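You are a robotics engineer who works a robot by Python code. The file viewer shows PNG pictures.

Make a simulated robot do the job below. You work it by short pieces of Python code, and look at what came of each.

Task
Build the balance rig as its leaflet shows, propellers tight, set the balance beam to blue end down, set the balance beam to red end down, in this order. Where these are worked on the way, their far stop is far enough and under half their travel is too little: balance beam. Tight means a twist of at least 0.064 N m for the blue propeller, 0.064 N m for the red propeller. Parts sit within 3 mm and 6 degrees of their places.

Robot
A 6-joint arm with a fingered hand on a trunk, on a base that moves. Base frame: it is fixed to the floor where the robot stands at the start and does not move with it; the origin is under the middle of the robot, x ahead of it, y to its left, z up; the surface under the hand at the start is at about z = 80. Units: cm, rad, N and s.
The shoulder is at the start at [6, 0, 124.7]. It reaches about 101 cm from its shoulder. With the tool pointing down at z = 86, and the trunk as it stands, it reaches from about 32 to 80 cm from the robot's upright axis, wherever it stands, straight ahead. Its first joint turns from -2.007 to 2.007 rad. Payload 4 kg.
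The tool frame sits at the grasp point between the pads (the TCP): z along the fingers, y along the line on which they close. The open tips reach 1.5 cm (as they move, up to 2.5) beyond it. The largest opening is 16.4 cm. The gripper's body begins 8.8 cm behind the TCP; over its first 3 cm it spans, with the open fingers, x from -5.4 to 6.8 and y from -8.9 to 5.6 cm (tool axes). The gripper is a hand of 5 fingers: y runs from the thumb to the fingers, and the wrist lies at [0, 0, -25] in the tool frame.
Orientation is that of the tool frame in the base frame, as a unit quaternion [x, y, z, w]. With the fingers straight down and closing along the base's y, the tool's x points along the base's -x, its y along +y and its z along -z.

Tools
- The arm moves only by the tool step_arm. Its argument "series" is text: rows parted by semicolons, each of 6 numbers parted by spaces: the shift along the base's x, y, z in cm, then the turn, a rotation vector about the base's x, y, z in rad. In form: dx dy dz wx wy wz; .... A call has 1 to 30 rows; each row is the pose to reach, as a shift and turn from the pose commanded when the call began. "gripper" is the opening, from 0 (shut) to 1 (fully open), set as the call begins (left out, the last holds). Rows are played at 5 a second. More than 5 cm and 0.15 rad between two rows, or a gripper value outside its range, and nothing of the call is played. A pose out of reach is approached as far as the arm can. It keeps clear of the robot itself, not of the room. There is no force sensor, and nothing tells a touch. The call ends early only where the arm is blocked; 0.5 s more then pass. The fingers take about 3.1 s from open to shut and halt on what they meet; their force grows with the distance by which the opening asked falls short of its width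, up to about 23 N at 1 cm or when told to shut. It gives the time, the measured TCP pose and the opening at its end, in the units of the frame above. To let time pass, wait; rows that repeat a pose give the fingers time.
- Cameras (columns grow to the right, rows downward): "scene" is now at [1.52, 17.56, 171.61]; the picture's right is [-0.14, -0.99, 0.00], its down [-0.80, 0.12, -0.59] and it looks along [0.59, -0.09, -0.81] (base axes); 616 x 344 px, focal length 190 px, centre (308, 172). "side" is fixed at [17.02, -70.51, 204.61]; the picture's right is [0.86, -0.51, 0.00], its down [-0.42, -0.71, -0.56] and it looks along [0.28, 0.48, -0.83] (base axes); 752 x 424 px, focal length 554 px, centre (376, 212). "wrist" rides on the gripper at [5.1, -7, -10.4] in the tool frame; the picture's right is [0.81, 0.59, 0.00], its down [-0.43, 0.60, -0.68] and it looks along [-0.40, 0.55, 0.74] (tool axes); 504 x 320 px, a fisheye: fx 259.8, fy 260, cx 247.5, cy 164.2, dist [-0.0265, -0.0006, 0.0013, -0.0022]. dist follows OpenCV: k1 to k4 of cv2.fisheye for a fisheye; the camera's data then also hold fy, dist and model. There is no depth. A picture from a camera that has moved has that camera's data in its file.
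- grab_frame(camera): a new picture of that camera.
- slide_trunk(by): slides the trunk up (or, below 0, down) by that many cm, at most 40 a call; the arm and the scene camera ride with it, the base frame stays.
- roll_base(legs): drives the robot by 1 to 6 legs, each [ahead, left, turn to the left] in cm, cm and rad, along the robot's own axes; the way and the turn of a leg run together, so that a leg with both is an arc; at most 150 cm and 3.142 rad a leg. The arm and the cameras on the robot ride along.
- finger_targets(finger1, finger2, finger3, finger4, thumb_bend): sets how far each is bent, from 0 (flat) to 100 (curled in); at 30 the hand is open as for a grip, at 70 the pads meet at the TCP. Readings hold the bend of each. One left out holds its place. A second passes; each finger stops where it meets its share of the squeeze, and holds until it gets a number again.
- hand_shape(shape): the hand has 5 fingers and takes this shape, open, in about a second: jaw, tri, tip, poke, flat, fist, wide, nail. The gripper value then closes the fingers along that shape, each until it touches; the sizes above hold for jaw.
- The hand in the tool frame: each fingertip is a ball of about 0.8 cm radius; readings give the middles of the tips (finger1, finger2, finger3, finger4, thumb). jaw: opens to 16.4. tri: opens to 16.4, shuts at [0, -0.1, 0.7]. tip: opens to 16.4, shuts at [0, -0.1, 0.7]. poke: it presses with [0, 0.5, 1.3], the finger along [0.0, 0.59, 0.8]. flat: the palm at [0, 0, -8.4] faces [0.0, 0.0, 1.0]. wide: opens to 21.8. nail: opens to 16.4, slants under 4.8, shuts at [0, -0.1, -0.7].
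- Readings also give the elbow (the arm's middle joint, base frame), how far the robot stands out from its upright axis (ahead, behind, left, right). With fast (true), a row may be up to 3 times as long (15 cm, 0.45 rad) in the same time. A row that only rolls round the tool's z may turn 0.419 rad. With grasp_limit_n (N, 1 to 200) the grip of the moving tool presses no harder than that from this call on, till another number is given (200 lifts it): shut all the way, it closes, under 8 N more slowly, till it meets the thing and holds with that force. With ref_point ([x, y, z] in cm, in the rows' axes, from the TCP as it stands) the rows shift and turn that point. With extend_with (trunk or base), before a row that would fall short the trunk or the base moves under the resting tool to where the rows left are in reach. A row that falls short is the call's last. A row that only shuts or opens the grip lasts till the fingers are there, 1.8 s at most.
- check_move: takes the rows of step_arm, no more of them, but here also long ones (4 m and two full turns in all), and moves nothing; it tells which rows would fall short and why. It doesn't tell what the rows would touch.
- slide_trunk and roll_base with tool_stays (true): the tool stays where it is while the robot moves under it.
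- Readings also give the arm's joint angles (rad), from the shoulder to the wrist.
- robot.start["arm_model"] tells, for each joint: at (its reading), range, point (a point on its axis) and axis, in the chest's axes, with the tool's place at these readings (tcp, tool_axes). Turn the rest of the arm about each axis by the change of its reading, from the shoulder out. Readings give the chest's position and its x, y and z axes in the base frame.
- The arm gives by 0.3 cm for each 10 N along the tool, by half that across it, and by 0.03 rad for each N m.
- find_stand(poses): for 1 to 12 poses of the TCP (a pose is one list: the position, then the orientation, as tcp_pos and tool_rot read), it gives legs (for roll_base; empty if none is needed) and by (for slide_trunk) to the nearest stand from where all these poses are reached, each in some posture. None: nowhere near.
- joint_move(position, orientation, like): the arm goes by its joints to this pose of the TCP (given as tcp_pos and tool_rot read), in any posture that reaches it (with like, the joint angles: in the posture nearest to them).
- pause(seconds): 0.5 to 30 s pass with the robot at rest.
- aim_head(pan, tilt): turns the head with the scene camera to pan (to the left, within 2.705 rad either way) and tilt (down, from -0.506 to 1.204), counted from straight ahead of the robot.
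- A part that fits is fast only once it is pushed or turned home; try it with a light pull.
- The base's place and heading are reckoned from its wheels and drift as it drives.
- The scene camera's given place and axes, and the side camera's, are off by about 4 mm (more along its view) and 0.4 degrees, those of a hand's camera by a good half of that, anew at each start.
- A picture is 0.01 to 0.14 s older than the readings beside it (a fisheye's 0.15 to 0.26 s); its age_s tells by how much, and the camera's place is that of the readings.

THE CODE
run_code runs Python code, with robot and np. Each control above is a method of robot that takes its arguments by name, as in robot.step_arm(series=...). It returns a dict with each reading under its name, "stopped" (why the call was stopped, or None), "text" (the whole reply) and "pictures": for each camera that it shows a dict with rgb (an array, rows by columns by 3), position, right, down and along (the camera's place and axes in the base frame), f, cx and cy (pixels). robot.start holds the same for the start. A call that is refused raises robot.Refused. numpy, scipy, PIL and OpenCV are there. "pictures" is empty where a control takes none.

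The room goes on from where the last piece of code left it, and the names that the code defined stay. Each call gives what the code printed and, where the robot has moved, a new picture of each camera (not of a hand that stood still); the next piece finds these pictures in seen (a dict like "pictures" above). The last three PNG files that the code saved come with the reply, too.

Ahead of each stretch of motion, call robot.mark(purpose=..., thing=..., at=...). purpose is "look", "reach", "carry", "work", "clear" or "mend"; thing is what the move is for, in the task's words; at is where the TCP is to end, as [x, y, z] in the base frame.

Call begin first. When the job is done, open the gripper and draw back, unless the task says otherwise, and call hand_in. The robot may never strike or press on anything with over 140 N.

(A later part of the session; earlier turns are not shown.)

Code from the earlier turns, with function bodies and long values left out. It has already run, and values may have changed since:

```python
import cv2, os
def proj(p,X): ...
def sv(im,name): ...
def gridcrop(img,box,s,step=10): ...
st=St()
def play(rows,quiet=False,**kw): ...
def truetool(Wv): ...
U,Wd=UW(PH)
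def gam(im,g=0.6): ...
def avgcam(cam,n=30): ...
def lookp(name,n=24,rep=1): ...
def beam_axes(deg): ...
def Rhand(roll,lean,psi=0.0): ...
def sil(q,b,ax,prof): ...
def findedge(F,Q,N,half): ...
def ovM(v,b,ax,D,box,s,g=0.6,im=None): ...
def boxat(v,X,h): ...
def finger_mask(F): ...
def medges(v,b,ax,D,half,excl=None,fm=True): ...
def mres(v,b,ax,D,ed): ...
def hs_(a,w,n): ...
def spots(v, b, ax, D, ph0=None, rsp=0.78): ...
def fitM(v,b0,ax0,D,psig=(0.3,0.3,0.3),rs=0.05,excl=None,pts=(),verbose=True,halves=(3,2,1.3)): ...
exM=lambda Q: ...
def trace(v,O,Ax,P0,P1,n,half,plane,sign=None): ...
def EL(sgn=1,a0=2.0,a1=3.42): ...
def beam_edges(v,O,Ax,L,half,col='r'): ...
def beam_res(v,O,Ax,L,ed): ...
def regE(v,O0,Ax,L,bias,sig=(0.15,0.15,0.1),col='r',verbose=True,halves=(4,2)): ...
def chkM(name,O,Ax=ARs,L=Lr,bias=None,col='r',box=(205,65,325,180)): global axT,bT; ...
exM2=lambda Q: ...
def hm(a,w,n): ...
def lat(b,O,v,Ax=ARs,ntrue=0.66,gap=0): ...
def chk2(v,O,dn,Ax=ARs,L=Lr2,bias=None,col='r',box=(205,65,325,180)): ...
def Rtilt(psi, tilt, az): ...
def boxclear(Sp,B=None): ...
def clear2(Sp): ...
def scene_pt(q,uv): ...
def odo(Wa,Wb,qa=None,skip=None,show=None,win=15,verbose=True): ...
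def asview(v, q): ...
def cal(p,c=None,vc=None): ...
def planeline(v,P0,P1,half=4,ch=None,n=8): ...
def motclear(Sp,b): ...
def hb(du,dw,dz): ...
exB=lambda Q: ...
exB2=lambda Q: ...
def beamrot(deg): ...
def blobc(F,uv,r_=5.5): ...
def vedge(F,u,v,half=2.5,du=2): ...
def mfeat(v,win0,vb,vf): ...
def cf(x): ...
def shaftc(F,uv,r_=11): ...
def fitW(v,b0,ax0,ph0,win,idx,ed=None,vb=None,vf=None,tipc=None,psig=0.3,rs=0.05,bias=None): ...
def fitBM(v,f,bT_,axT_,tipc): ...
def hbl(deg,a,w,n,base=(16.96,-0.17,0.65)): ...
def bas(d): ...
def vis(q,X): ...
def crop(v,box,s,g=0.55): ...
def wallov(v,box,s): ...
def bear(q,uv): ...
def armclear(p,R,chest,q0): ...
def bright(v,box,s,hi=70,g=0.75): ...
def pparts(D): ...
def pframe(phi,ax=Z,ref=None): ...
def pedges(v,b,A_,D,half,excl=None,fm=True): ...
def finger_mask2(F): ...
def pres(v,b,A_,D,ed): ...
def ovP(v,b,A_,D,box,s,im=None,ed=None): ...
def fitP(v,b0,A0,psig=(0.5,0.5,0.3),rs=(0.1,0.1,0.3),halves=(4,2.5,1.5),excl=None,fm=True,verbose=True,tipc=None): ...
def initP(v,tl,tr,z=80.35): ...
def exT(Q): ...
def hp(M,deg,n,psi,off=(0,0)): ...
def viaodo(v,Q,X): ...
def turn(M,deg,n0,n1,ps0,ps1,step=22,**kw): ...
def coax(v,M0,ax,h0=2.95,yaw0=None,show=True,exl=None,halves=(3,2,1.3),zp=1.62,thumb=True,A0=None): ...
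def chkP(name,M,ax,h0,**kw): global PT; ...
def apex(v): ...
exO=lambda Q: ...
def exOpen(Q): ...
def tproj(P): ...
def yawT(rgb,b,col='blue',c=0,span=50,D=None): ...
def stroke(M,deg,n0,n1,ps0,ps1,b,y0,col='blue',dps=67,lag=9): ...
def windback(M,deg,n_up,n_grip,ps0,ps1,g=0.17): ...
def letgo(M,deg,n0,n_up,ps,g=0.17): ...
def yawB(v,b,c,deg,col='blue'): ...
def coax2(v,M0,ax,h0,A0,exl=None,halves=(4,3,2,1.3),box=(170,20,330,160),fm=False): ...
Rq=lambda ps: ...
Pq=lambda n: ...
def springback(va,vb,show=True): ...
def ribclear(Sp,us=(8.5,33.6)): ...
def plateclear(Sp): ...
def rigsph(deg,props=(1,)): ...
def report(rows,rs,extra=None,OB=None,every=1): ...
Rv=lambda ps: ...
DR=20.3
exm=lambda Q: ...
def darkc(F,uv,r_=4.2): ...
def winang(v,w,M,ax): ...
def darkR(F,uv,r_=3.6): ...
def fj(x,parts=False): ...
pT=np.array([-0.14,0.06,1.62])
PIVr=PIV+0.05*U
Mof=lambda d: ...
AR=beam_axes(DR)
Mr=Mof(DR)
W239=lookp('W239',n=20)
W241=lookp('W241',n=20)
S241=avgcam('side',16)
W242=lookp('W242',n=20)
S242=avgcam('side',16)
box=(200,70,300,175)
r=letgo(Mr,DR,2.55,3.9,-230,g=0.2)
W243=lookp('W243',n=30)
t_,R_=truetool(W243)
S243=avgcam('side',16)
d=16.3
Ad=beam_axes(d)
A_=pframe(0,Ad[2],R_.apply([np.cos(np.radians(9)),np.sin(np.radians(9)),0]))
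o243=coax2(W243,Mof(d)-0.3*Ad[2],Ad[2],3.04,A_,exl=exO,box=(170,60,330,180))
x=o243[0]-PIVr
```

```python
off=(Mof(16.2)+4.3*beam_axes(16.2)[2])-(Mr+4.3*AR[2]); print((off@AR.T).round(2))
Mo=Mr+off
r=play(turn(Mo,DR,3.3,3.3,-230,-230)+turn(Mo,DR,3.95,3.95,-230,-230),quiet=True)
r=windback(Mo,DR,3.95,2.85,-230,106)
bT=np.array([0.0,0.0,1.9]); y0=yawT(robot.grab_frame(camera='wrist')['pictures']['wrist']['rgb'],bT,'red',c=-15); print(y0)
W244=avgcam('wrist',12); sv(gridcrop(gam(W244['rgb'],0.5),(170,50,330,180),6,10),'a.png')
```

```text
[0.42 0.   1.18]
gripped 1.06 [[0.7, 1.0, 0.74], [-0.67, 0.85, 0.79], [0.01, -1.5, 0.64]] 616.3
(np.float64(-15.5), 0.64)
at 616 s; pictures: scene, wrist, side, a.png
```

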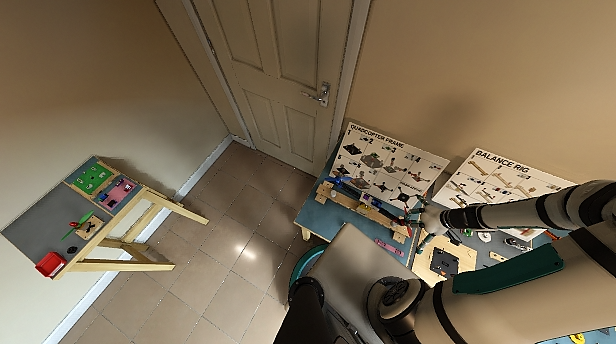

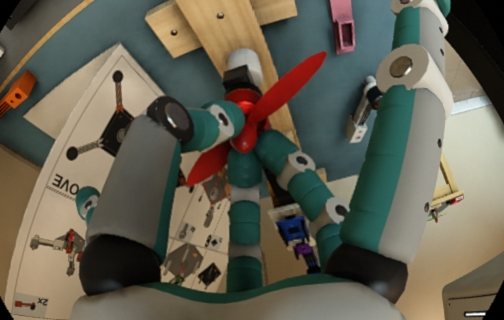

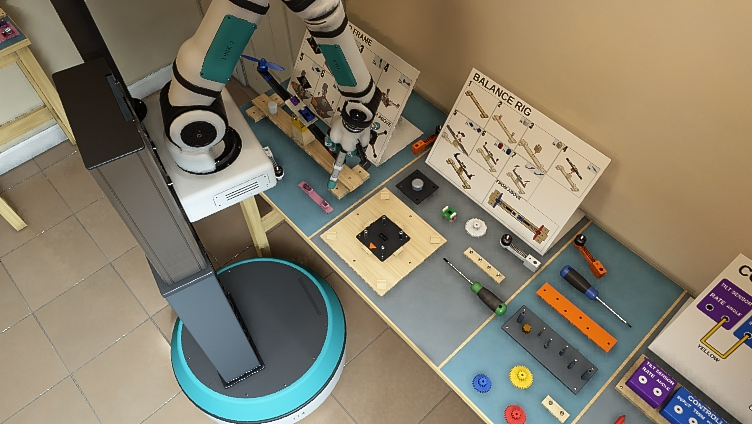

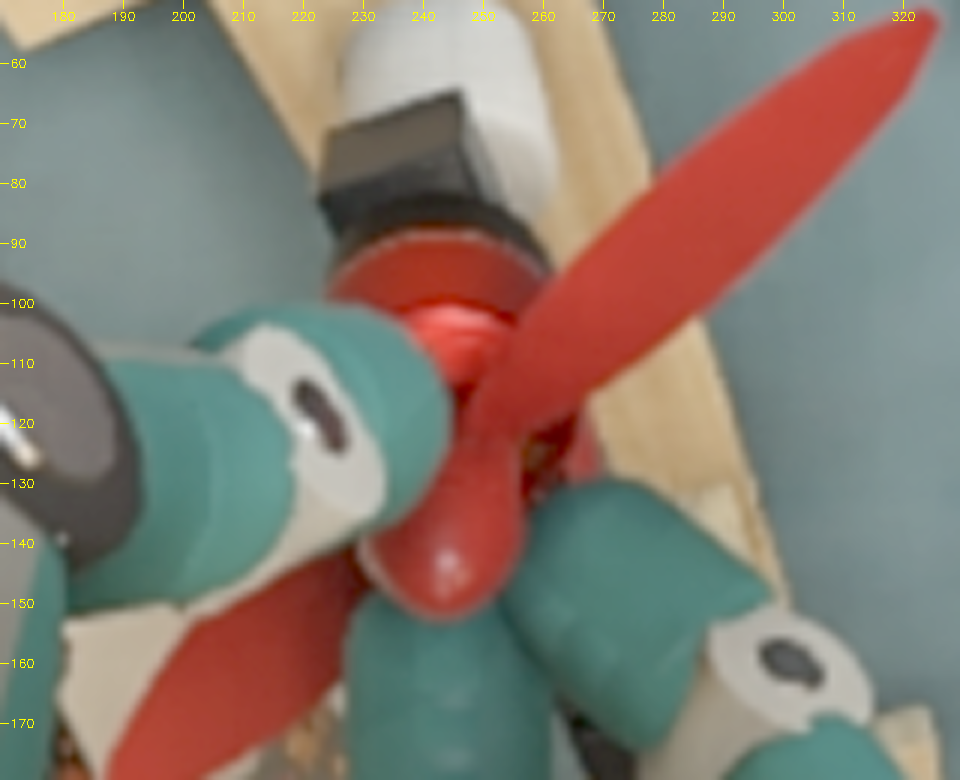

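```python
robot.mark(purpose='work',thing='red propeller',at=list(np.round(Mr+(2.85+1.62)*AR[2],1)))
r=play(turn(Mr+0.5*off,DR,2.95,2.95,106,102)+turn(Mr,DR,2.95,2.95,102,96),quiet=True); print(((np.array(r['tcp_pos'])-st.p)@AR.T).round(2))
bT=np.array([0.0,0.0,2.1])
ps_,n_,y_=stroke(Mr,DR,2.92,2.8,96,-230,bT,y0[0],col='red',dps=170,lag=12)
W245=lookp('W245',n=20); print((W245['err']@AR.T).round(2),W245['tips'][[1,2,4]].round(2).tolist(),yawT(W245['rgb'],bT,'red',c=-15))
sv(gridcrop(gam(W245['rgb'],0.5),(170,50,330,180),6,10),'a.png')
```

```text
[ 0.29 -0.31  0.19]
psi -67 n 2.86 yaw -14.0 (0.55) err [ 0.08 -0.52  0.39] open 0.94 None 619.5
psi -230 n 2.80 yaw -14.5 (0.80) err [ 0.3  -0.45  0.41] open 0.93 None 621.5
camtool err [-0.369 -0.08   0.48 ] [ 1.744 -1.996  0.541]
t 622.0 err [-0.47  0.05  0.48] in beam [-0.03 -0.45  0.5 ] bend [18.0, 68.0, 69.0, 18.0, 67.0] open 0.93
[ 0.31 -0.45  0.39] [[0.64, 0.89, 0.71], [-0.58, 0.97, 0.61], [0.05, -1.32, 0.72]] (np.float64(-15.0), 0.829)
at 622 s; pictures: scene, wrist, side, a.png
```

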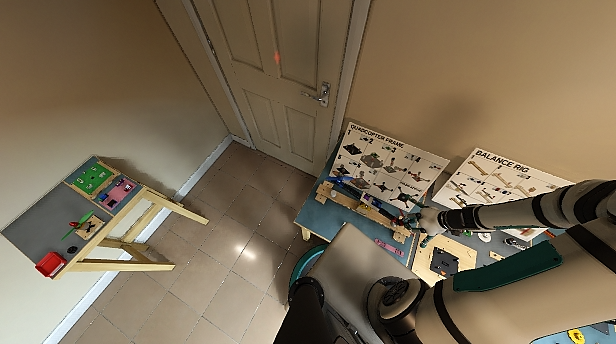

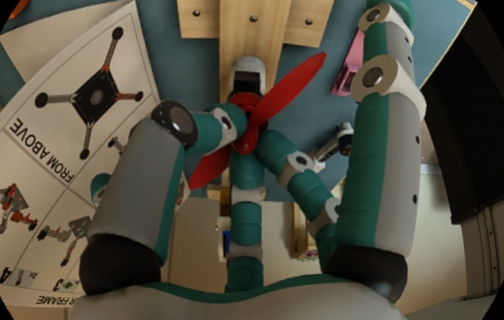

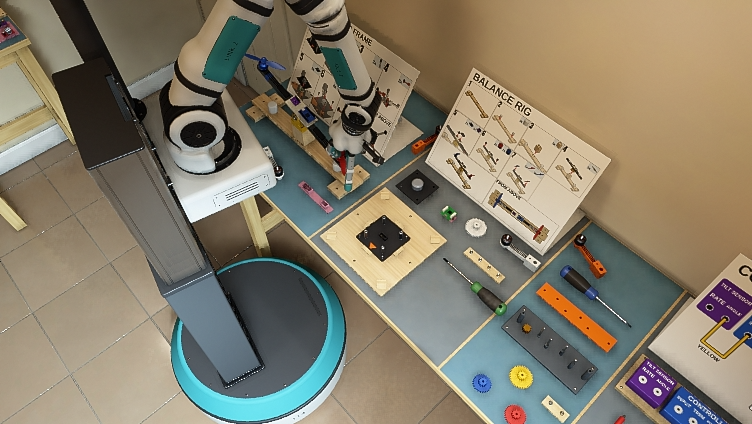

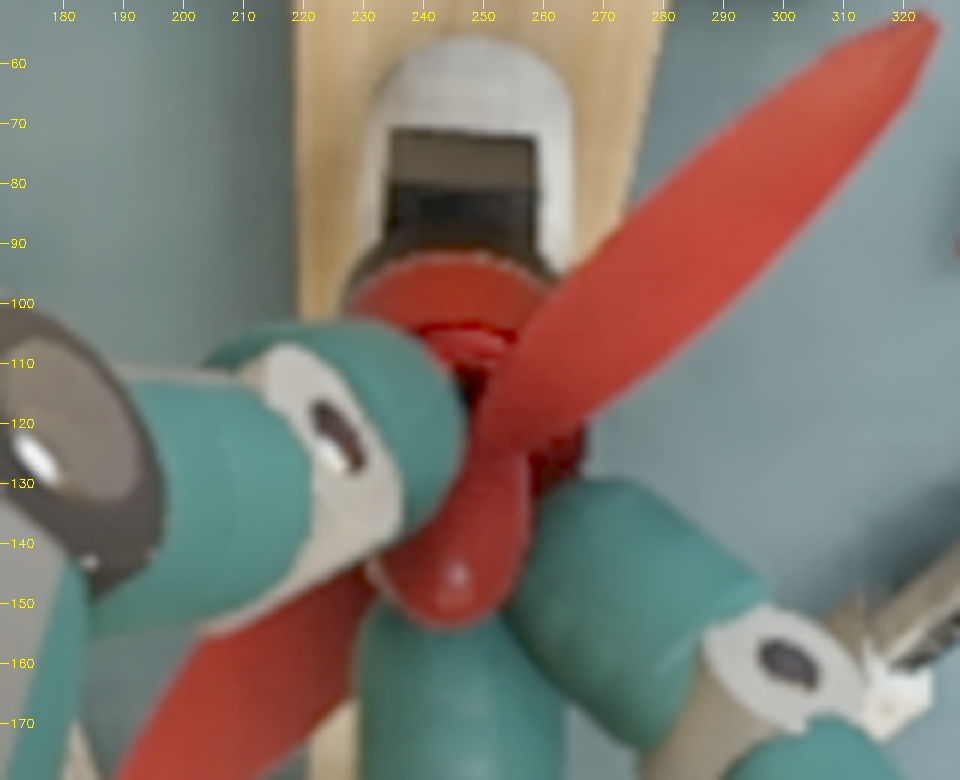

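```python
def letgo2(M,deg,n0,n_up,ps,g=0.18):
    return play(turn(M,deg,n0,n0+0.2,ps,ps)+turn(M,deg,n0,n0+0.25,ps,ps)+turn(M,deg,n0,n0+0.3,ps,ps)+turn(M,deg,n0,n_up,ps,ps),gripper=g,quiet=True)
robot.mark(purpose='reach',thing='red propeller',at=list(np.round(Mr+(3.1+1.62)*AR[2],1)))
r=letgo2(Mr,DR,2.8,3.9,-230)
W246=avgcam('wrist',20); print(r['opening'])
sv(gridcrop(gam(W246['rgb'],0.5),(170,50,330,180),6,10),'a.png')
```

```text
2.91
at 623 s; pictures: scene, wrist, side, a.png
```

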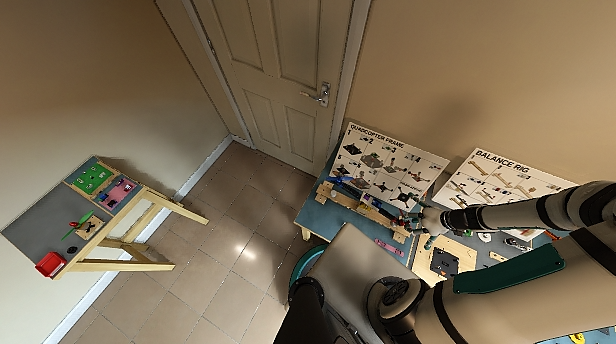

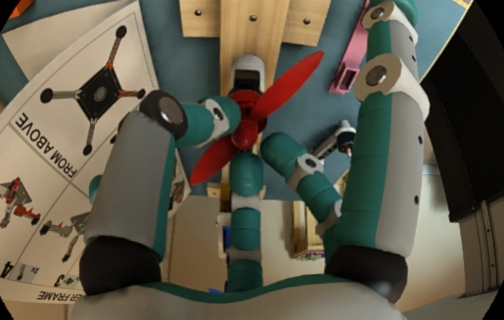

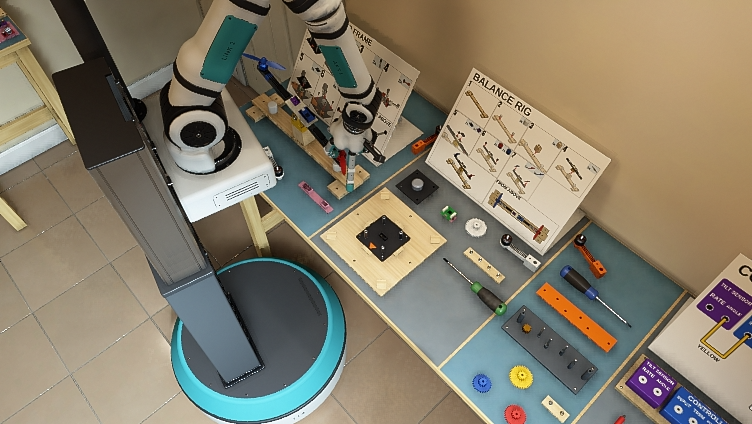

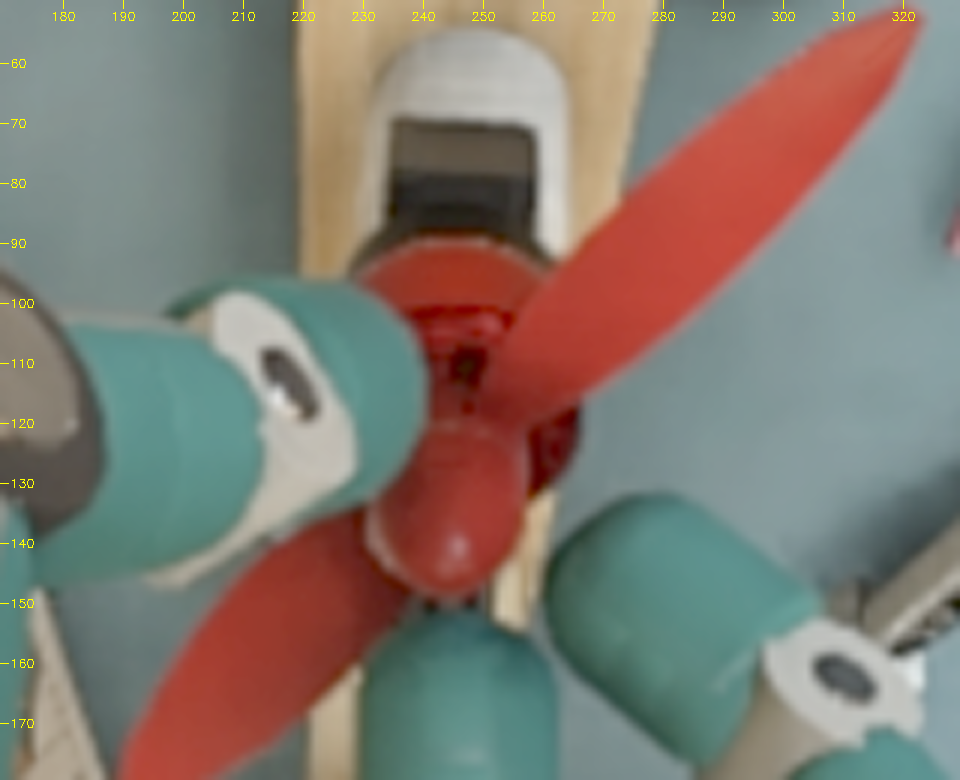

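```python
def lkshift(Sa,Sb,pts,win=15):
    g=lambda S:np.clip(S['F'][...,2]*1.0-0.5*S['F'][...,0]+40,0,255).astype(np.uint8)
    P=np.array(pts,np.float32); Q,ok,_=cv2.calcOpticalFlowPyrLK(g(Sa),g(Sb),P,None,winSize=(win,win),maxLevel=1,criteria=(3,50,1e-3)); return Q-P
ptsB=[(262.5,64),(267,77),(275,65)]
d243=lkshift(S241,S243,ptsB); print(d243.round(2),lkshift(S241,S242,ptsB).round(2))
def beamoff():
    S=avgcam('side',8); d=lkshift(S241,S,ptsB); return 4.1*(d*d243).sum()/(d243**2).sum()
print(beamoff())
```

```text
[[-0.27  1.65]
 [-0.34  1.83]
 [-0.33  1.46]] [[-0.18  0.68]
 [-0.25  0.55]
 [-0.23  0.49]]
0.23168091
at 623 s; pictures: none, as the robot has not moved
```

```python
r=windback(Mr,DR,3.9,3.08,-230,106)
bT=np.array([0.0,0.0,2.15]); y0=yawT(robot.grab_frame(camera='wrist')['pictures']['wrist']['rgb'],bT,'red',c=-39); print(y0)
robot.mark(purpose='work',thing='red propeller',at=list(np.round(Mr+(2.8+1.62)*AR[2],1)))
ps_,n_,y_=stroke(Mr,DR,2.95,2.8,106,-230,bT,y0[0],col='red',dps=170,lag=12)
W247=avgcam('wrist',12); print(np.array(st.last['fingertips'])[[1,2,4]].tolist(),beamoff())
sv(gridcrop(gam(W247['rgb'],0.5),(170,50,330,180),6,10),'a.png')
```

```text
gripped 1.06 [[0.78, 1.05, 0.79], [-0.71, 0.88, 0.72], [-0.02, -1.62, 0.76]] 628.4
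(np.float64(-38.5), 0.607)
psi -62 n 2.88 yaw -42.0 (0.51) err [ 0.26 -0.43  0.46] open 1.06 None 630.4
psi -230 n 2.80 yaw -41.5 (0.58) err [ 0.15 -0.42  0.48] open 1.06 None 632.6
[[0.67, 1.09, 0.77], [-0.68, 0.91, 0.5], [0.04, -1.31, 0.61]] -0.111166224
at 633 s; pictures: scene, wrist, side, a.png
```

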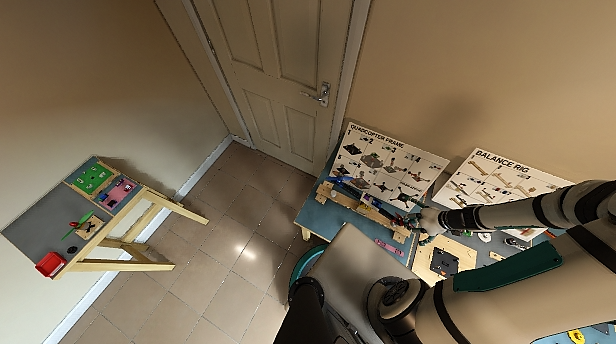

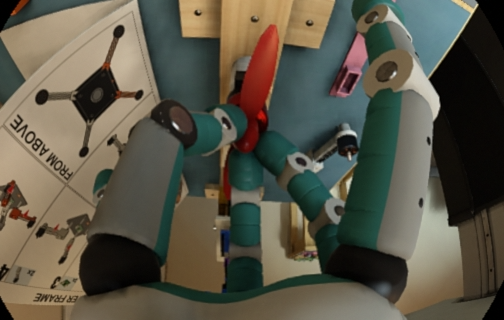

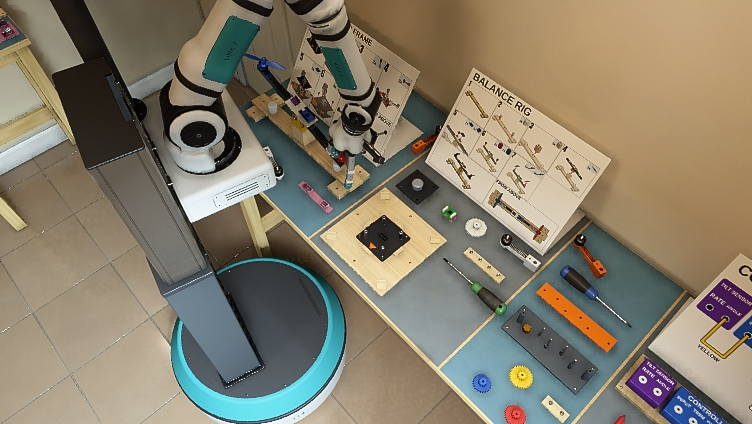

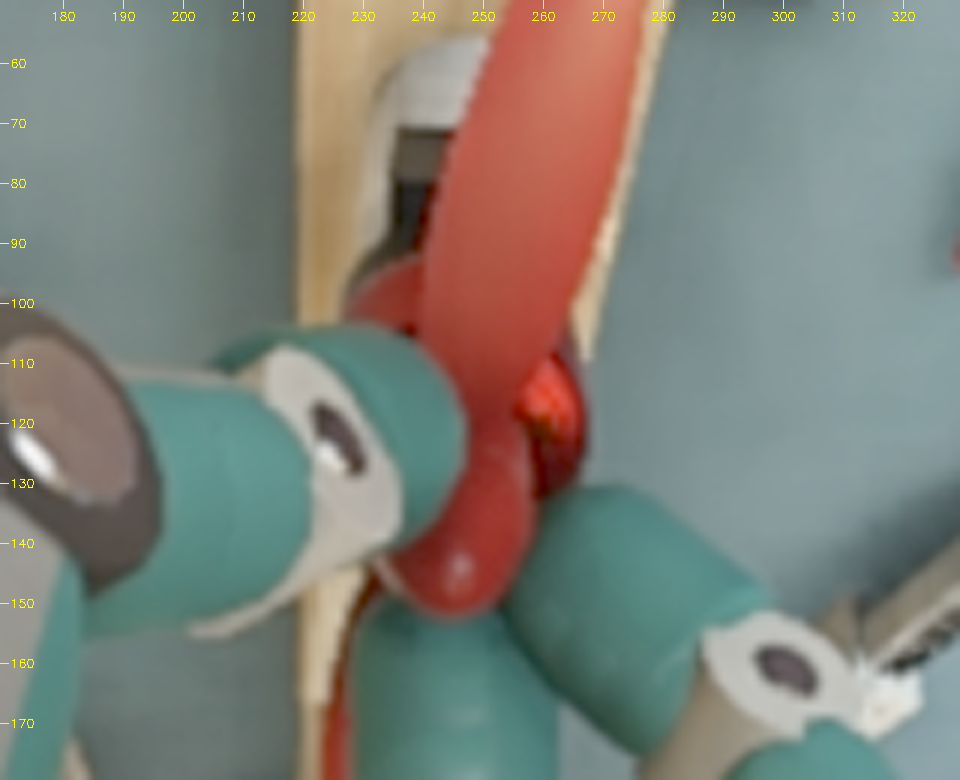

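```python
def letgo2(M,deg,n0,n_up,ps,g=0.18,d=0.4):
    return play(turn(M,deg,n0,n0+d,ps,ps)+turn(M,deg,n0,n0+d+.1,ps,ps)+turn(M,deg,n0,n0+d+.25,ps,ps)+turn(M,deg,n0,n_up,ps,ps),gripper=g,quiet=True)
robot.mark(purpose='reach',thing='red propeller',at=list(np.round(Mr+(3.0+1.62)*AR[2],1)))
r=letgo2(Mr,DR,2.8,3.9,-230); bo=beamoff(); tips=np.array(r['fingertips'])[[1,2,4]]; print(bo,r['bend'],tips.tolist())
if bo<1.0 and abs(r['bend'][2]-r['bend'][1])<3:
    r=windback(Mr,DR,3.9,3.0+0.29*max(bo,0),-230,106)
    y0=yawT(robot.grab_frame(camera='wrist')['pictures']['wrist']['rgb'],bT,'red',c=-65); print(y0)
    robot.mark(purpose='work',thing='red propeller',at=list(np.round(Mr+(2.72+1.62)*AR[2],1)))
    ps_,n_,y_=stroke(Mr,DR,2.87,2.72,106,-230,bT,y0[0],col='red',dps=115,lag=12)
W248=avgcam('wrist',12); print(np.array(st.last['fingertips'])[[1,2,4]].tolist(),beamoff())
sv(gridcrop(gam(W248['rgb'],0.5),(170,50,330,180),6,10),'a.png')
```

```text
0.06621856 [14.0, 63.0, 64.0, 14.0, 62.0] [[1.29, 1.78, 0.61], [-1.18, 1.76, 0.65], [-0.04, -2.26, 0.64]]
gripped 1.13 [[0.78, 0.92, 0.59], [-0.73, 0.96, 0.63], [0.01, -1.19, 0.61]] 638.9
(np.float64(-68.0), 0.504)
psi -6 n 2.82 yaw -71.0 (0.66) err [ 0.04 -0.51  0.35] open 1.23 None 640.4
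psi -118 n 2.77 yaw -71.0 (0.58) err [ 0.08 -0.5   0.38] open 1.16 None 641.8
psi -230 n 2.72 yaw -71.5 (0.62) err [ 0.05 -0.46  0.39] open 1.21 None 643.4
[[0.78, 0.92, 0.59], [-0.74, 0.92, 0.64], [0.02, -1.21, 0.51]] -0.07008923
at 643 s; pictures: scene, wrist, side, a.png
```

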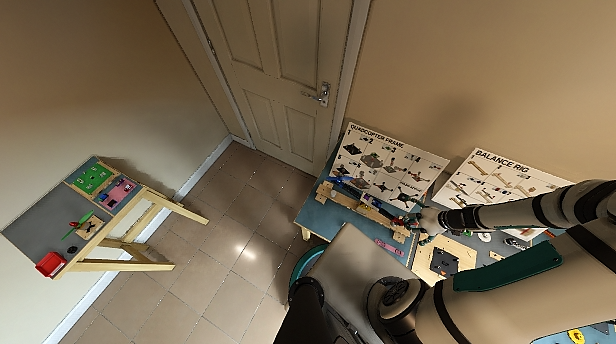

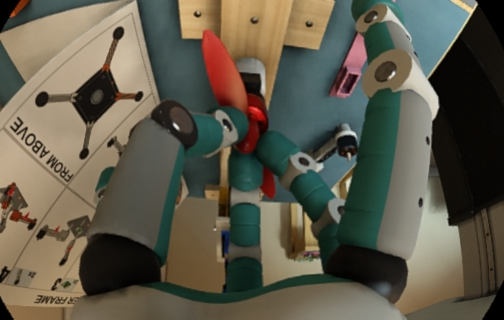

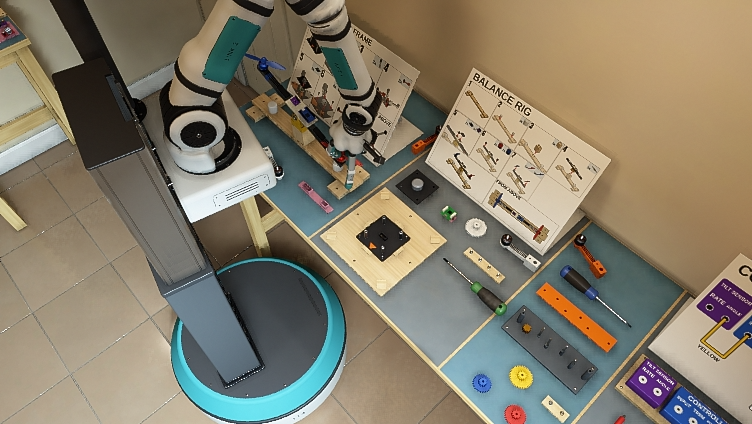

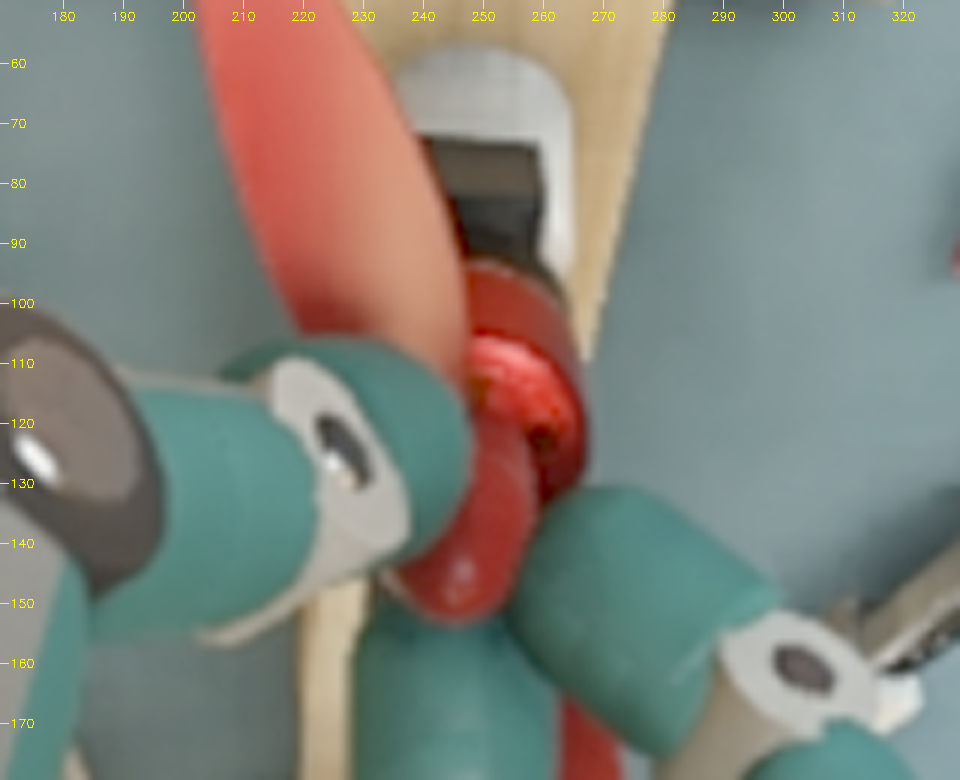

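```python
robot.mark(purpose='reach',thing='red propeller',at=list(np.round(Mr+(2.45+1.62)*AR[2],1)))
r=letgo2(Mr,DR,2.72,3.9,-230); bo=beamoff(); print(bo,r['bend'])
if bo<1.0 and abs(r['bend'][2]-r['bend'][1])<3:
    rows=turn(Mr,DR,3.9,3.9,-230,28,step=23.5)+turn(Mr,DR,3.9,3.4,28,36)+turn(Mr,DR,3.4,2.85,36,40)+turn(Mr,DR,2.45,2.45,40,41)
    r=play(rows,gripper=0.17,quiet=True); r=play([rows[-1]],gripper=0.0,grasp_limit_n=200)
    bT=np.array([0,0,1.75]); y0=yawT(robot.grab_frame(camera='wrist')['pictures']['wrist']['rgb'],bT,'red',c=20); print(y0)
    robot.mark(purpose='work',thing='red propeller',at=list(np.round(Mr+(2.36+1.62)*AR[2],1)))
    ps_,n_,y_=stroke(Mr,DR,2.38,2.36,41,-49,bT,y0[0],col='red',dps=31,lag=7)
W249=lookp('W249',n=20); print(W249['tips'][[1,2,4]].tolist(),(W249['err']@AR.T).round(2),beamoff()); yawB(W249,bT,y_,DR,'red')
sv(gridcrop(gam(W249['rgb'],0.5),(170,50,330,180),6,10),'a.png')
```

```text
0.087836824 [8.0, 63.0, 63.0, 8.0, 63.0]
t 649.3 tcp [57.64, 16.07, 91.75] rot [0.311, 0.934, 0.154, -0.09] open 0.95 stopped None
  err [-0.492  0.106  0.324] rot err(mrad) [ 4.46  -0.801  1.045] joints [0.19, 0.524, 0.0, 2.363, 0.716, 0.513, -1.798]
  bend [0.0, 67.0, 67.0, 6.0, 66.0] tips [[11.12, -3.58, -0.88], [0.72, 1.0, 0.9], [-0.72, 1.06, 0.66], [-11.01, -3.48, -0.67], [-0.02, -1.64, 0.69]]
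(np.float64(15.5), 0.325)
psi 11 n 2.37 yaw 7.5 (0.48) err [ 0.23 -0.37  0.23] open 0.95 None 650.2
camtool err [-0.3   -0.044  0.268] [ 1.728 -2.644  3.936]
t 650.7 err [-0.4   0.07  0.3 ] in beam [ 0.04 -0.37  0.33] bend [17.0, 68.0, 69.0, 16.0, 67.0] open 0.95
[[0.79, 0.74, 0.73], [-0.54, 1.01, 0.5], [0.03, -1.3, 0.59]] [ 0.24 -0.37  0.22] -0.121360585
prop [60.45  4.05 89.5 ] in tool [-0.14  0.24  1.94] axis [-0.012 -0.027 -1.   ] yaw in tool 8.7 sd [0.02 0.04 0.06] [0.4 0.9 0.7] rms 0.39 [33, 83, 23]
yaw on beam 177.4
at 651 s; pictures: scene, wrist, side, a.png
```

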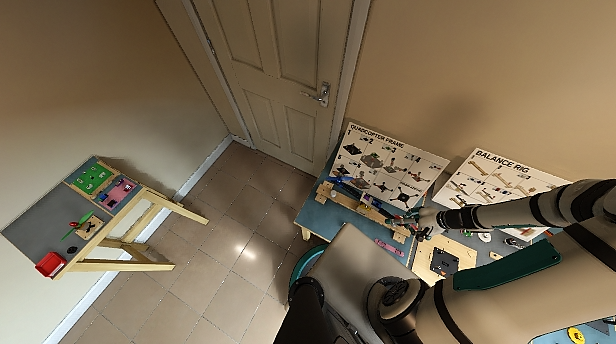

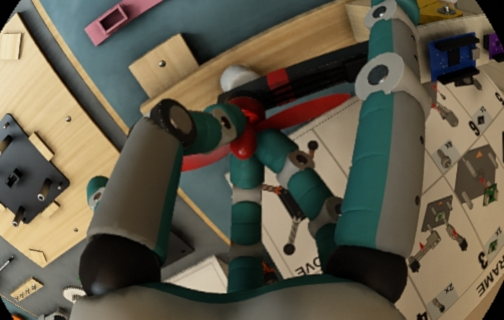

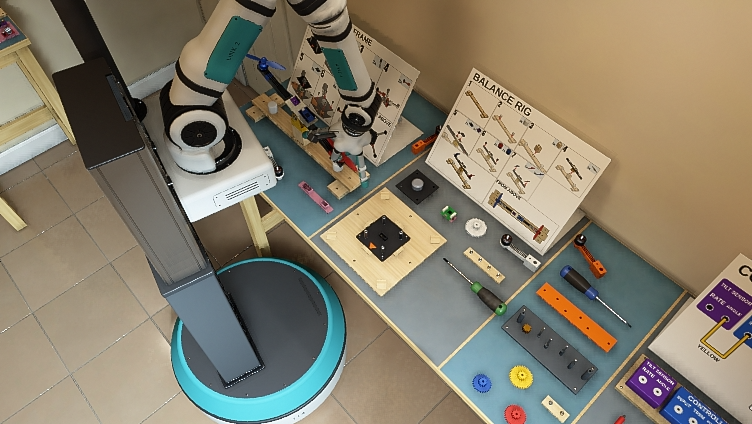

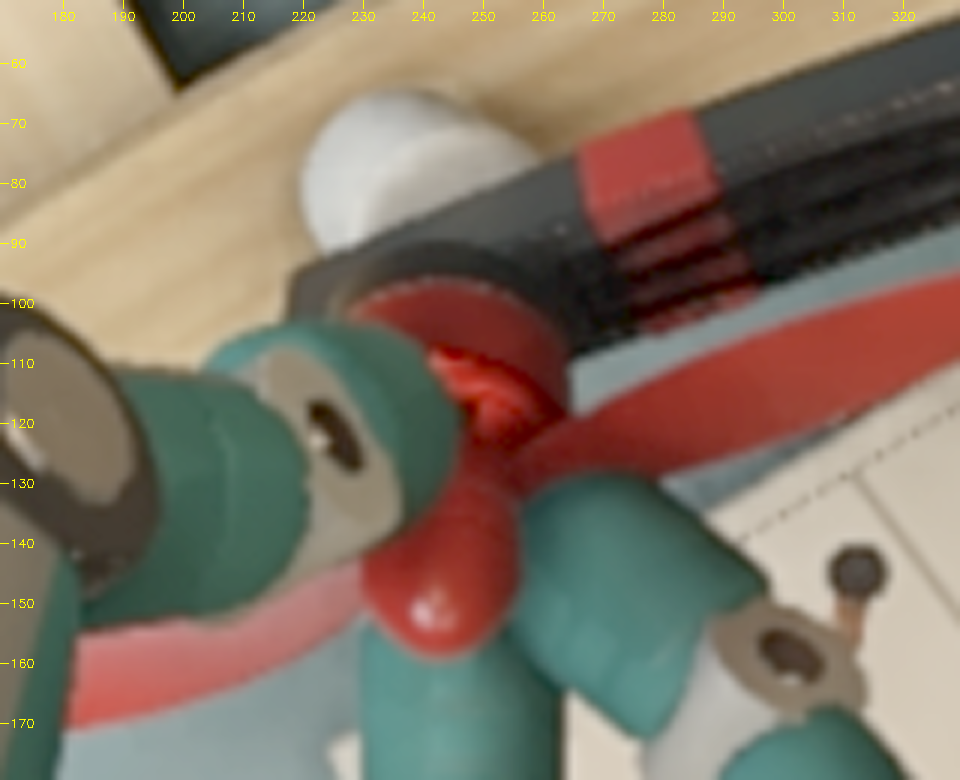

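```python
ps_,n_,y_=stroke(Mr,DR,2.36,2.34,11,-109,bT,8,col='red',dps=20.1,lag=9)
W250=lookp('W250',n=20); print(W250['tips'][[1,2,4]].tolist(),(W250['err']@AR.T).round(2)); yawB(W250,bT,y_,DR,'red')
sv(gridcrop(gam(W250['rgb'],0.5),(170,50,330,180),6,10),'a.png')
```

```text
psi -9 n 2.36 yaw 11.5 (0.49) err [ 0.2  -0.36  0.22] open 0.96 None 651.3
psi -29 n 2.35 yaw 12.0 (0.49) err [ 0.18 -0.35  0.24] open 0.96 None 651.9
psi -49 n 2.35 yaw 14.5 (0.45) err [-0.16 -0.29  0.26] open 0.96 None 652.6
psi -69 n 2.35 yaw 10.0 (0.51) err [ 0.03 -0.31  0.22] open 0.96 None 653.2
psi -89 n 2.34 yaw -2.5 (0.73) err [ 0.04 -0.32  0.23] open 1.02 None 653.8
camtool err [-0.385 -0.169  0.458] [-0.712 -8.854 11.71 ]
t 654.3 err [-0.29 -0.12  0.23] in beam [-0.14 -0.31  0.2 ] bend [17.0, 69.0, 69.0, 20.0, 67.0] open 0.96
[[0.66, 0.83, 0.59], [-0.37, 1.05, 0.63], [-0.05, -1.29, 0.54]] [ 0.03 -0.31  0.24]
prop [60.26  4.14 90.21] in tool [ 0.08 -0.24  1.28] axis [-0.017 -0.021 -1.   ] yaw in tool -6.6 sd [0.03 0.03 0.05] [0.4 0.6 0.4] rms 0.35 [35, 67, 30]
yaw on beam 81.6
at 654 s; pictures: scene, wrist, side, a.png
```

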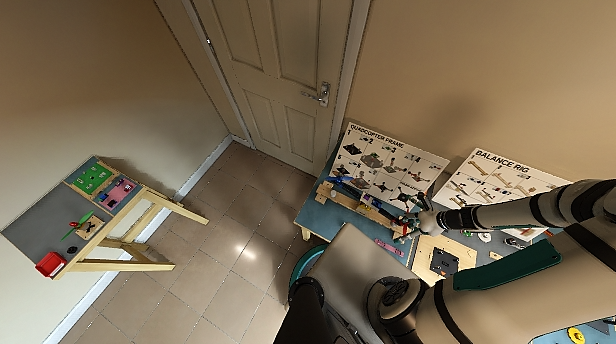

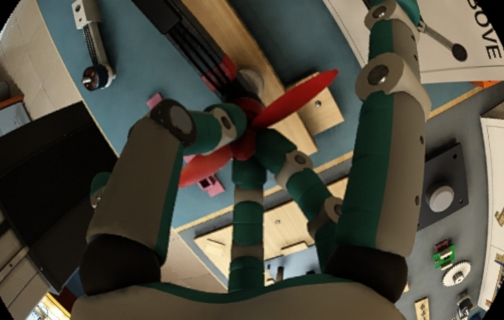

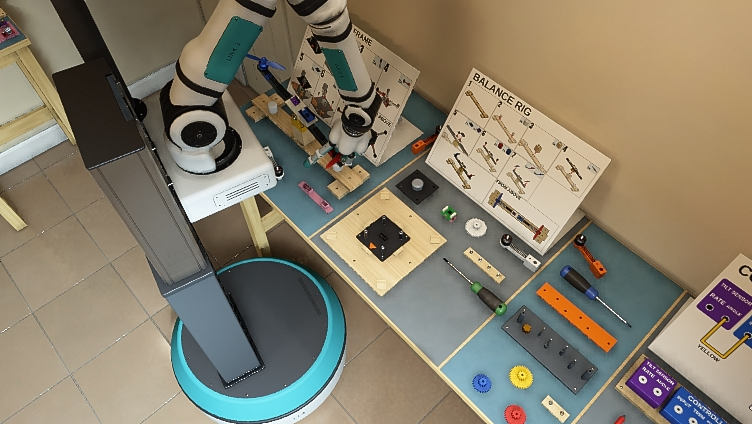

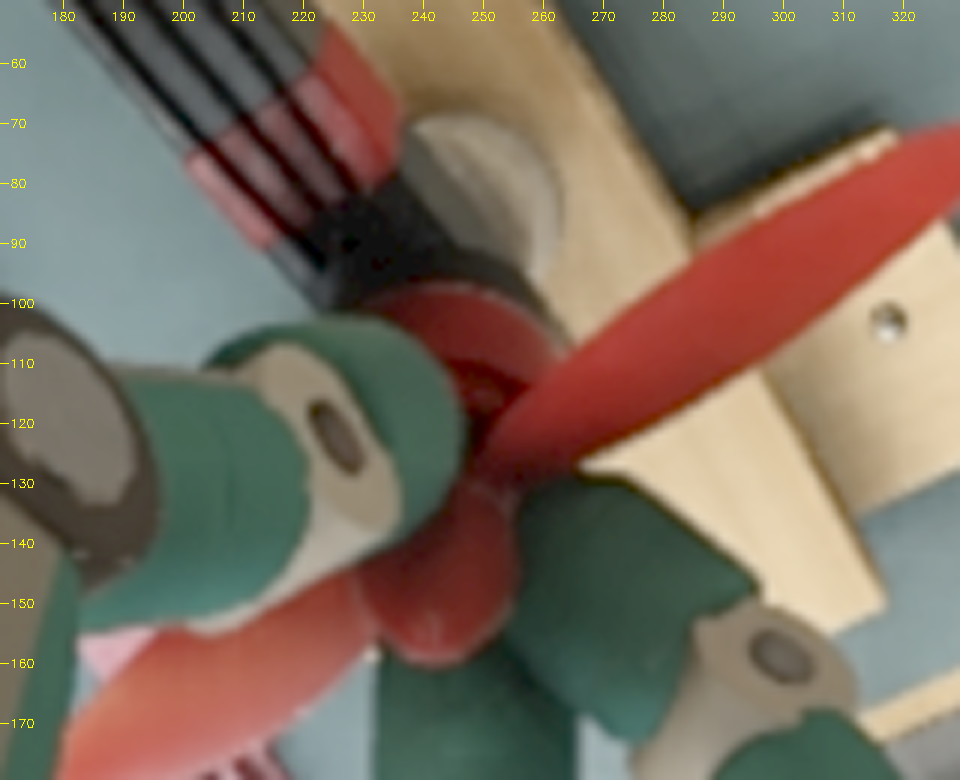

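```python
r=play(turn(Mr,DR,2.34,2.33,-89,-106,step=9))
W251=lookp('W251',n=30); print(W251['tips'][[1,2,4]].tolist(),(W251['err']@AR.T).round(2),yawT(W251['rgb'],bT,'red',c=-15)); yawB(W251,bT,-15,DR,'red')
sv(gridcrop(gam(W251['rgb'],0.5),(170,50,330,180),6,10),'a.png')
```

```text
t 655.2 tcp [57.83, 15.89, 91.56] rot [0.984, -0.028, -0.041, -0.17] open 0.95 stopped None
  err [-0.294 -0.115  0.246] rot err(mrad) [-1.602 -5.341 10.485] joints [0.19, 0.525, 0.0, 2.365, 0.716, 0.503, 0.756]
  bend [17.0, 69.0, 69.0, 20.0, 67.0] tips [[9.97, -3.21, -0.03], [0.82, 0.69, 0.64], [-0.43, 1.1, 0.51], [-9.6, -3.06, 0.15], [-0.05, -1.29, 0.54]]
camtool err [-0.434 -0.12   0.345] [-2.619 -7.816  9.935]
t 655.7 err [-0.29 -0.11  0.25] in beam [-0.14 -0.31  0.21] bend [17.0, 69.0, 69.0, 20.0, 67.0] open 0.96
[[0.82, 0.69, 0.64], [-0.43, 1.1, 0.51], [-0.05, -1.29, 0.54]] [ 0.04 -0.31  0.25] (np.float64(-20.0), 0.829)
prop [60.05  4.06 89.82] in tool [-0.14  0.    1.6 ] axis [ 0.005 -0.003 -1.   ] yaw in tool -19.5 sd [0.02 0.01 0.03] [0.4 0.2 0.1] rms 0.27 [27, 81, 47]
yaw on beam 85.8
at 656 s; pictures: scene, wrist, side, a.png
```

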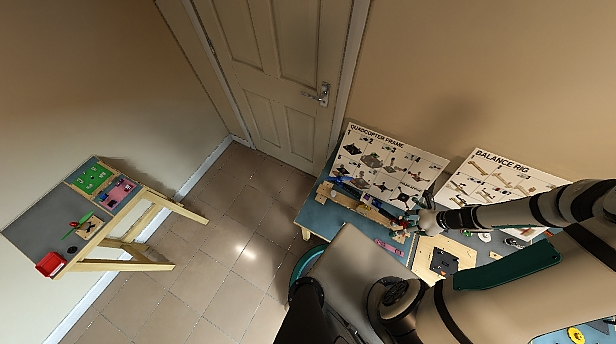

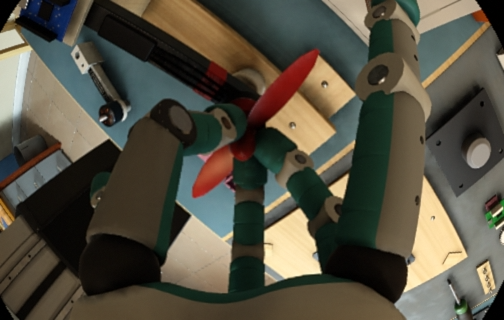

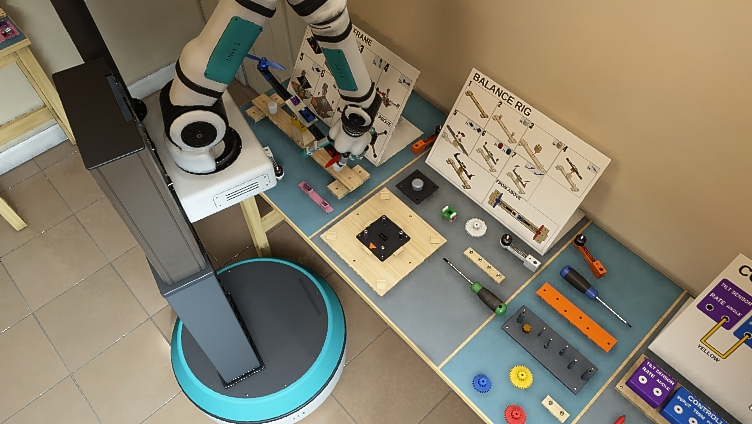

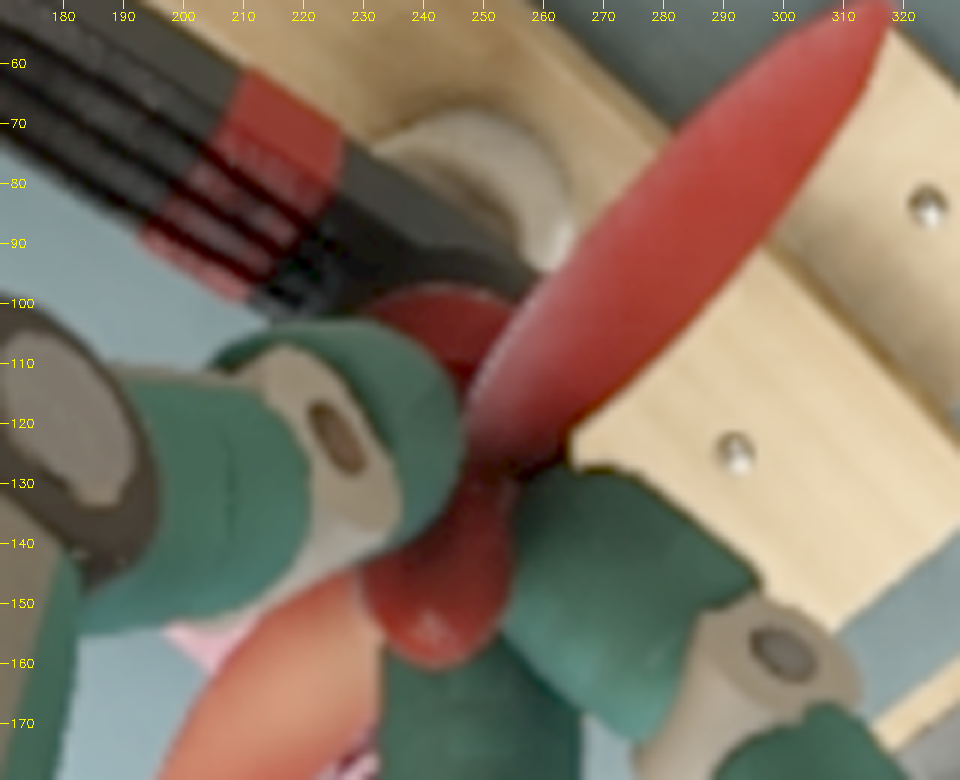

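```python
robot.mark(purpose='clear',thing='red propeller',at=list(np.round(st.p,1)))
r=play([(st.p,st.R)],gripper=0.12)
W252=lookp('W252',n=30); print((W252['err']@AR.T).round(2),W252['tips'][[1,2,4]].round(2).tolist())
rt=springback(W251,W252); yawB(W252,bT,-18,DR,'red'); print(beamoff())
```

```text
t 657.2 tcp [57.7, 16.12, 91.68] rot [0.984, -0.03, -0.041, -0.172] open 1.98 stopped None
  err [-0.424  0.115  0.366] rot err(mrad) [ 2.162 -4.789  6.376] joints [0.188, 0.527, 0.0, 2.363, 0.723, 0.504, 0.756]
  bend [17.0, 67.0, 66.0, 20.0, 65.0] tips [[9.97, -3.21, -0.03], [1.06, 1.09, 0.66], [-0.75, 1.54, 0.54], [-9.6, -3.06, 0.15], [0.02, -1.66, 0.61]]
camtool err [-0.544  0.039  0.345] [ 1.303 -4.456  6.153]
t 657.7 err [-0.41  0.09  0.37] in beam [ 0.03 -0.39  0.4 ] bend [17.0, 67.0, 66.0, 20.0, 65.0] open 1.87
[ 0.29 -0.39  0.28] [[1.06, 1.09, 0.66], [-0.72, 1.61, 0.72], [0.02, -1.66, 0.61]]
146 pts; turn in tool (mrad) [-4.22 -1.01  7.25] sd [0.62 0.18 0.15] cam shift [-0.033  0.603 -0.028] TCP shift [-0.092  0.587  0.007] rms px 0.79
prop [60.2   4.05 89.76] in tool [0.01 0.   1.66] axis [-0.051  0.073 -0.996] yaw in tool -19.7 sd [0.02 0.02 0.03] [0.7 0.4 0.2] rms 0.49 [24, 63, 14]
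yaw on beam 85.9
-0.038202893
at 658 s; pictures: scene, wrist, side, a.png
```

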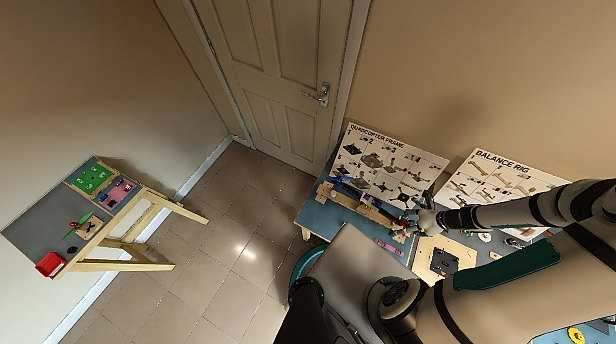

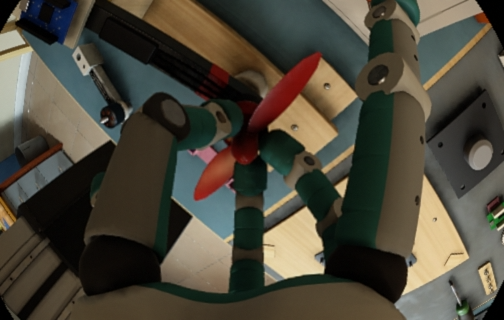

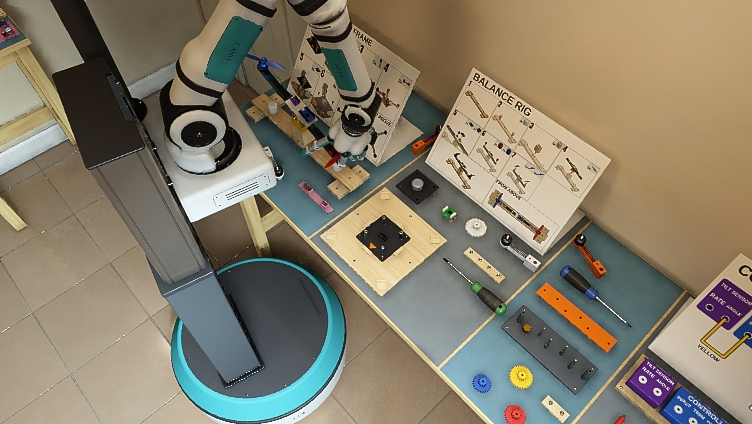

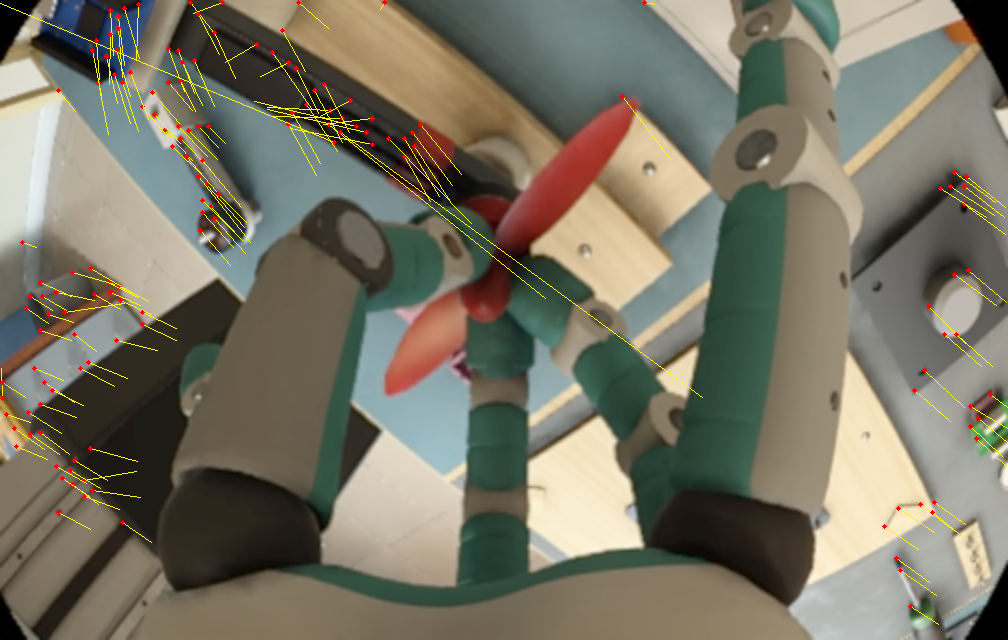

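```python
robot.mark(purpose='work',thing='red propeller',at=list(np.round(Mr+(2.36+1.62)*AR[2],1)))
Mr2=Mr+np.array([-0.08,0.05,0])@AR
rows=[(Mr2+(n+1.62)*AR[2],Rhand(DR,0,np.radians(ps))) for n,ps in zip([2.6,2.85,2.95,2.95,2.75,2.45,2.36],[-102,-94,-86,-78,-71,-69,-69])]
r=play(rows,gripper=0.17,quiet=True); r=play([rows[-1]],gripper=0.0,grasp_limit_n=200)
W253=lookp('W253',n=20); print(W253['tips'][[1,2,4]].tolist(),(W253['err']@AR.T).round(2),beamoff()); yawB(W253,bT,17,DR,'red')
r=play(turn(Mr2,DR,2.36,2.33,-69,-103,step=9))
W254=lookp('W254',n=30); print(W254['tips'][[1,2,4]].tolist(),(W254['err']@AR.T).round(2),yawT(W254['rgb'],bT,'red',c=-15)); yawB(W254,bT,-12,DR,'red')
sv(np.hstack([gridcrop(gam(x['rgb'],0.5),(190,60,320,180),5,10) for x in(W253,W254)]),'a.png')
```

```text
t 660.7 tcp [57.96, 15.93, 91.57] rot [0.944, 0.28, 0.013, -0.175] open 0.78 stopped None
  err [-0.23  -0.002  0.256] rot err(mrad) [-1.828  1.031 -0.582] joints [0.192, 0.527, 0.0, 2.358, 0.709, 0.511, 0.127]
  bend [0.0, 66.0, 67.0, 0.0, 67.0] tips [[11.23, -3.73, -1.03], [0.48, 0.97, 1.08], [-0.8, 1.05, 0.71], [-11.31, -3.68, -1.12], [0.04, -1.64, 0.75]]
camtool err [-0.457 -0.064  0.227] [-3.94  -1.656  0.011]
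t 661.2 err [-0.41 -0.01  0.27] in beam [-0.03 -0.4   0.27] bend [14.0, 67.0, 68.0, 13.0, 67.0] open 0.83
[[0.65, 1.08, 1.03], [-0.78, 0.88, 0.51], [-0.01, -1.39, 0.58]] [ 0.16 -0.4   0.22] -0.09833593
prop [60.11  3.89 89.6 ] in tool [-0.16  0.06  1.78] axis [-0.02   0.013 -1.   ] yaw in tool 15.5 sd [0.02 0.05 0.06] [0.4 1.  0.8] rms 0.27 [39, 84, 20]
yaw on beam 84.5
t 662.5 tcp [57.71, 15.91, 91.49] rot [0.985, 0.0, -0.034, -0.17] open 0.84 stopped None
  err [-0.478 -0.032  0.204] rot err(mrad) [ -3.676 -11.129  14.091] joints [0.19, 0.525, 0.0, 2.365, 0.719, 0.501, 0.696]
  bend [27.0, 67.0, 69.0, 17.0, 67.0] tips [[8.87, -2.91, 0.51], [1.13, 0.65, 0.84], [-0.24, 1.09, 0.66], [-9.92, -3.16, -0.04], [-0.05, -1.35, 0.6]]
camtool err [-0.522 -0.237  0.317] [ -3.234 -10.737  13.258]
t 663.0 err [-0.47 -0.04  0.21] in beam [-0.02 -0.47  0.22] bend [27.0, 67.0, 70.0, 17.0, 67.0] open 0.82
[[1.1, 0.84, 0.92], [-0.24, 1.09, 0.66], [-0.05, -1.35, 0.6]] [ 0.13 -0.47  0.18] (np.float64(-16.5), 0.797)
prop [60.2   4.01 89.88] in tool [-0.06 -0.08  1.53] axis [ 0.019  0.019 -1.   ] yaw in tool -16.3 sd [0.02 0.01 0.03] [0.3 0.2 0.1] rms 0.26 [31, 87, 50]
yaw on beam 85.8
at 663 s; pictures: scene, wrist, side, a.png
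```

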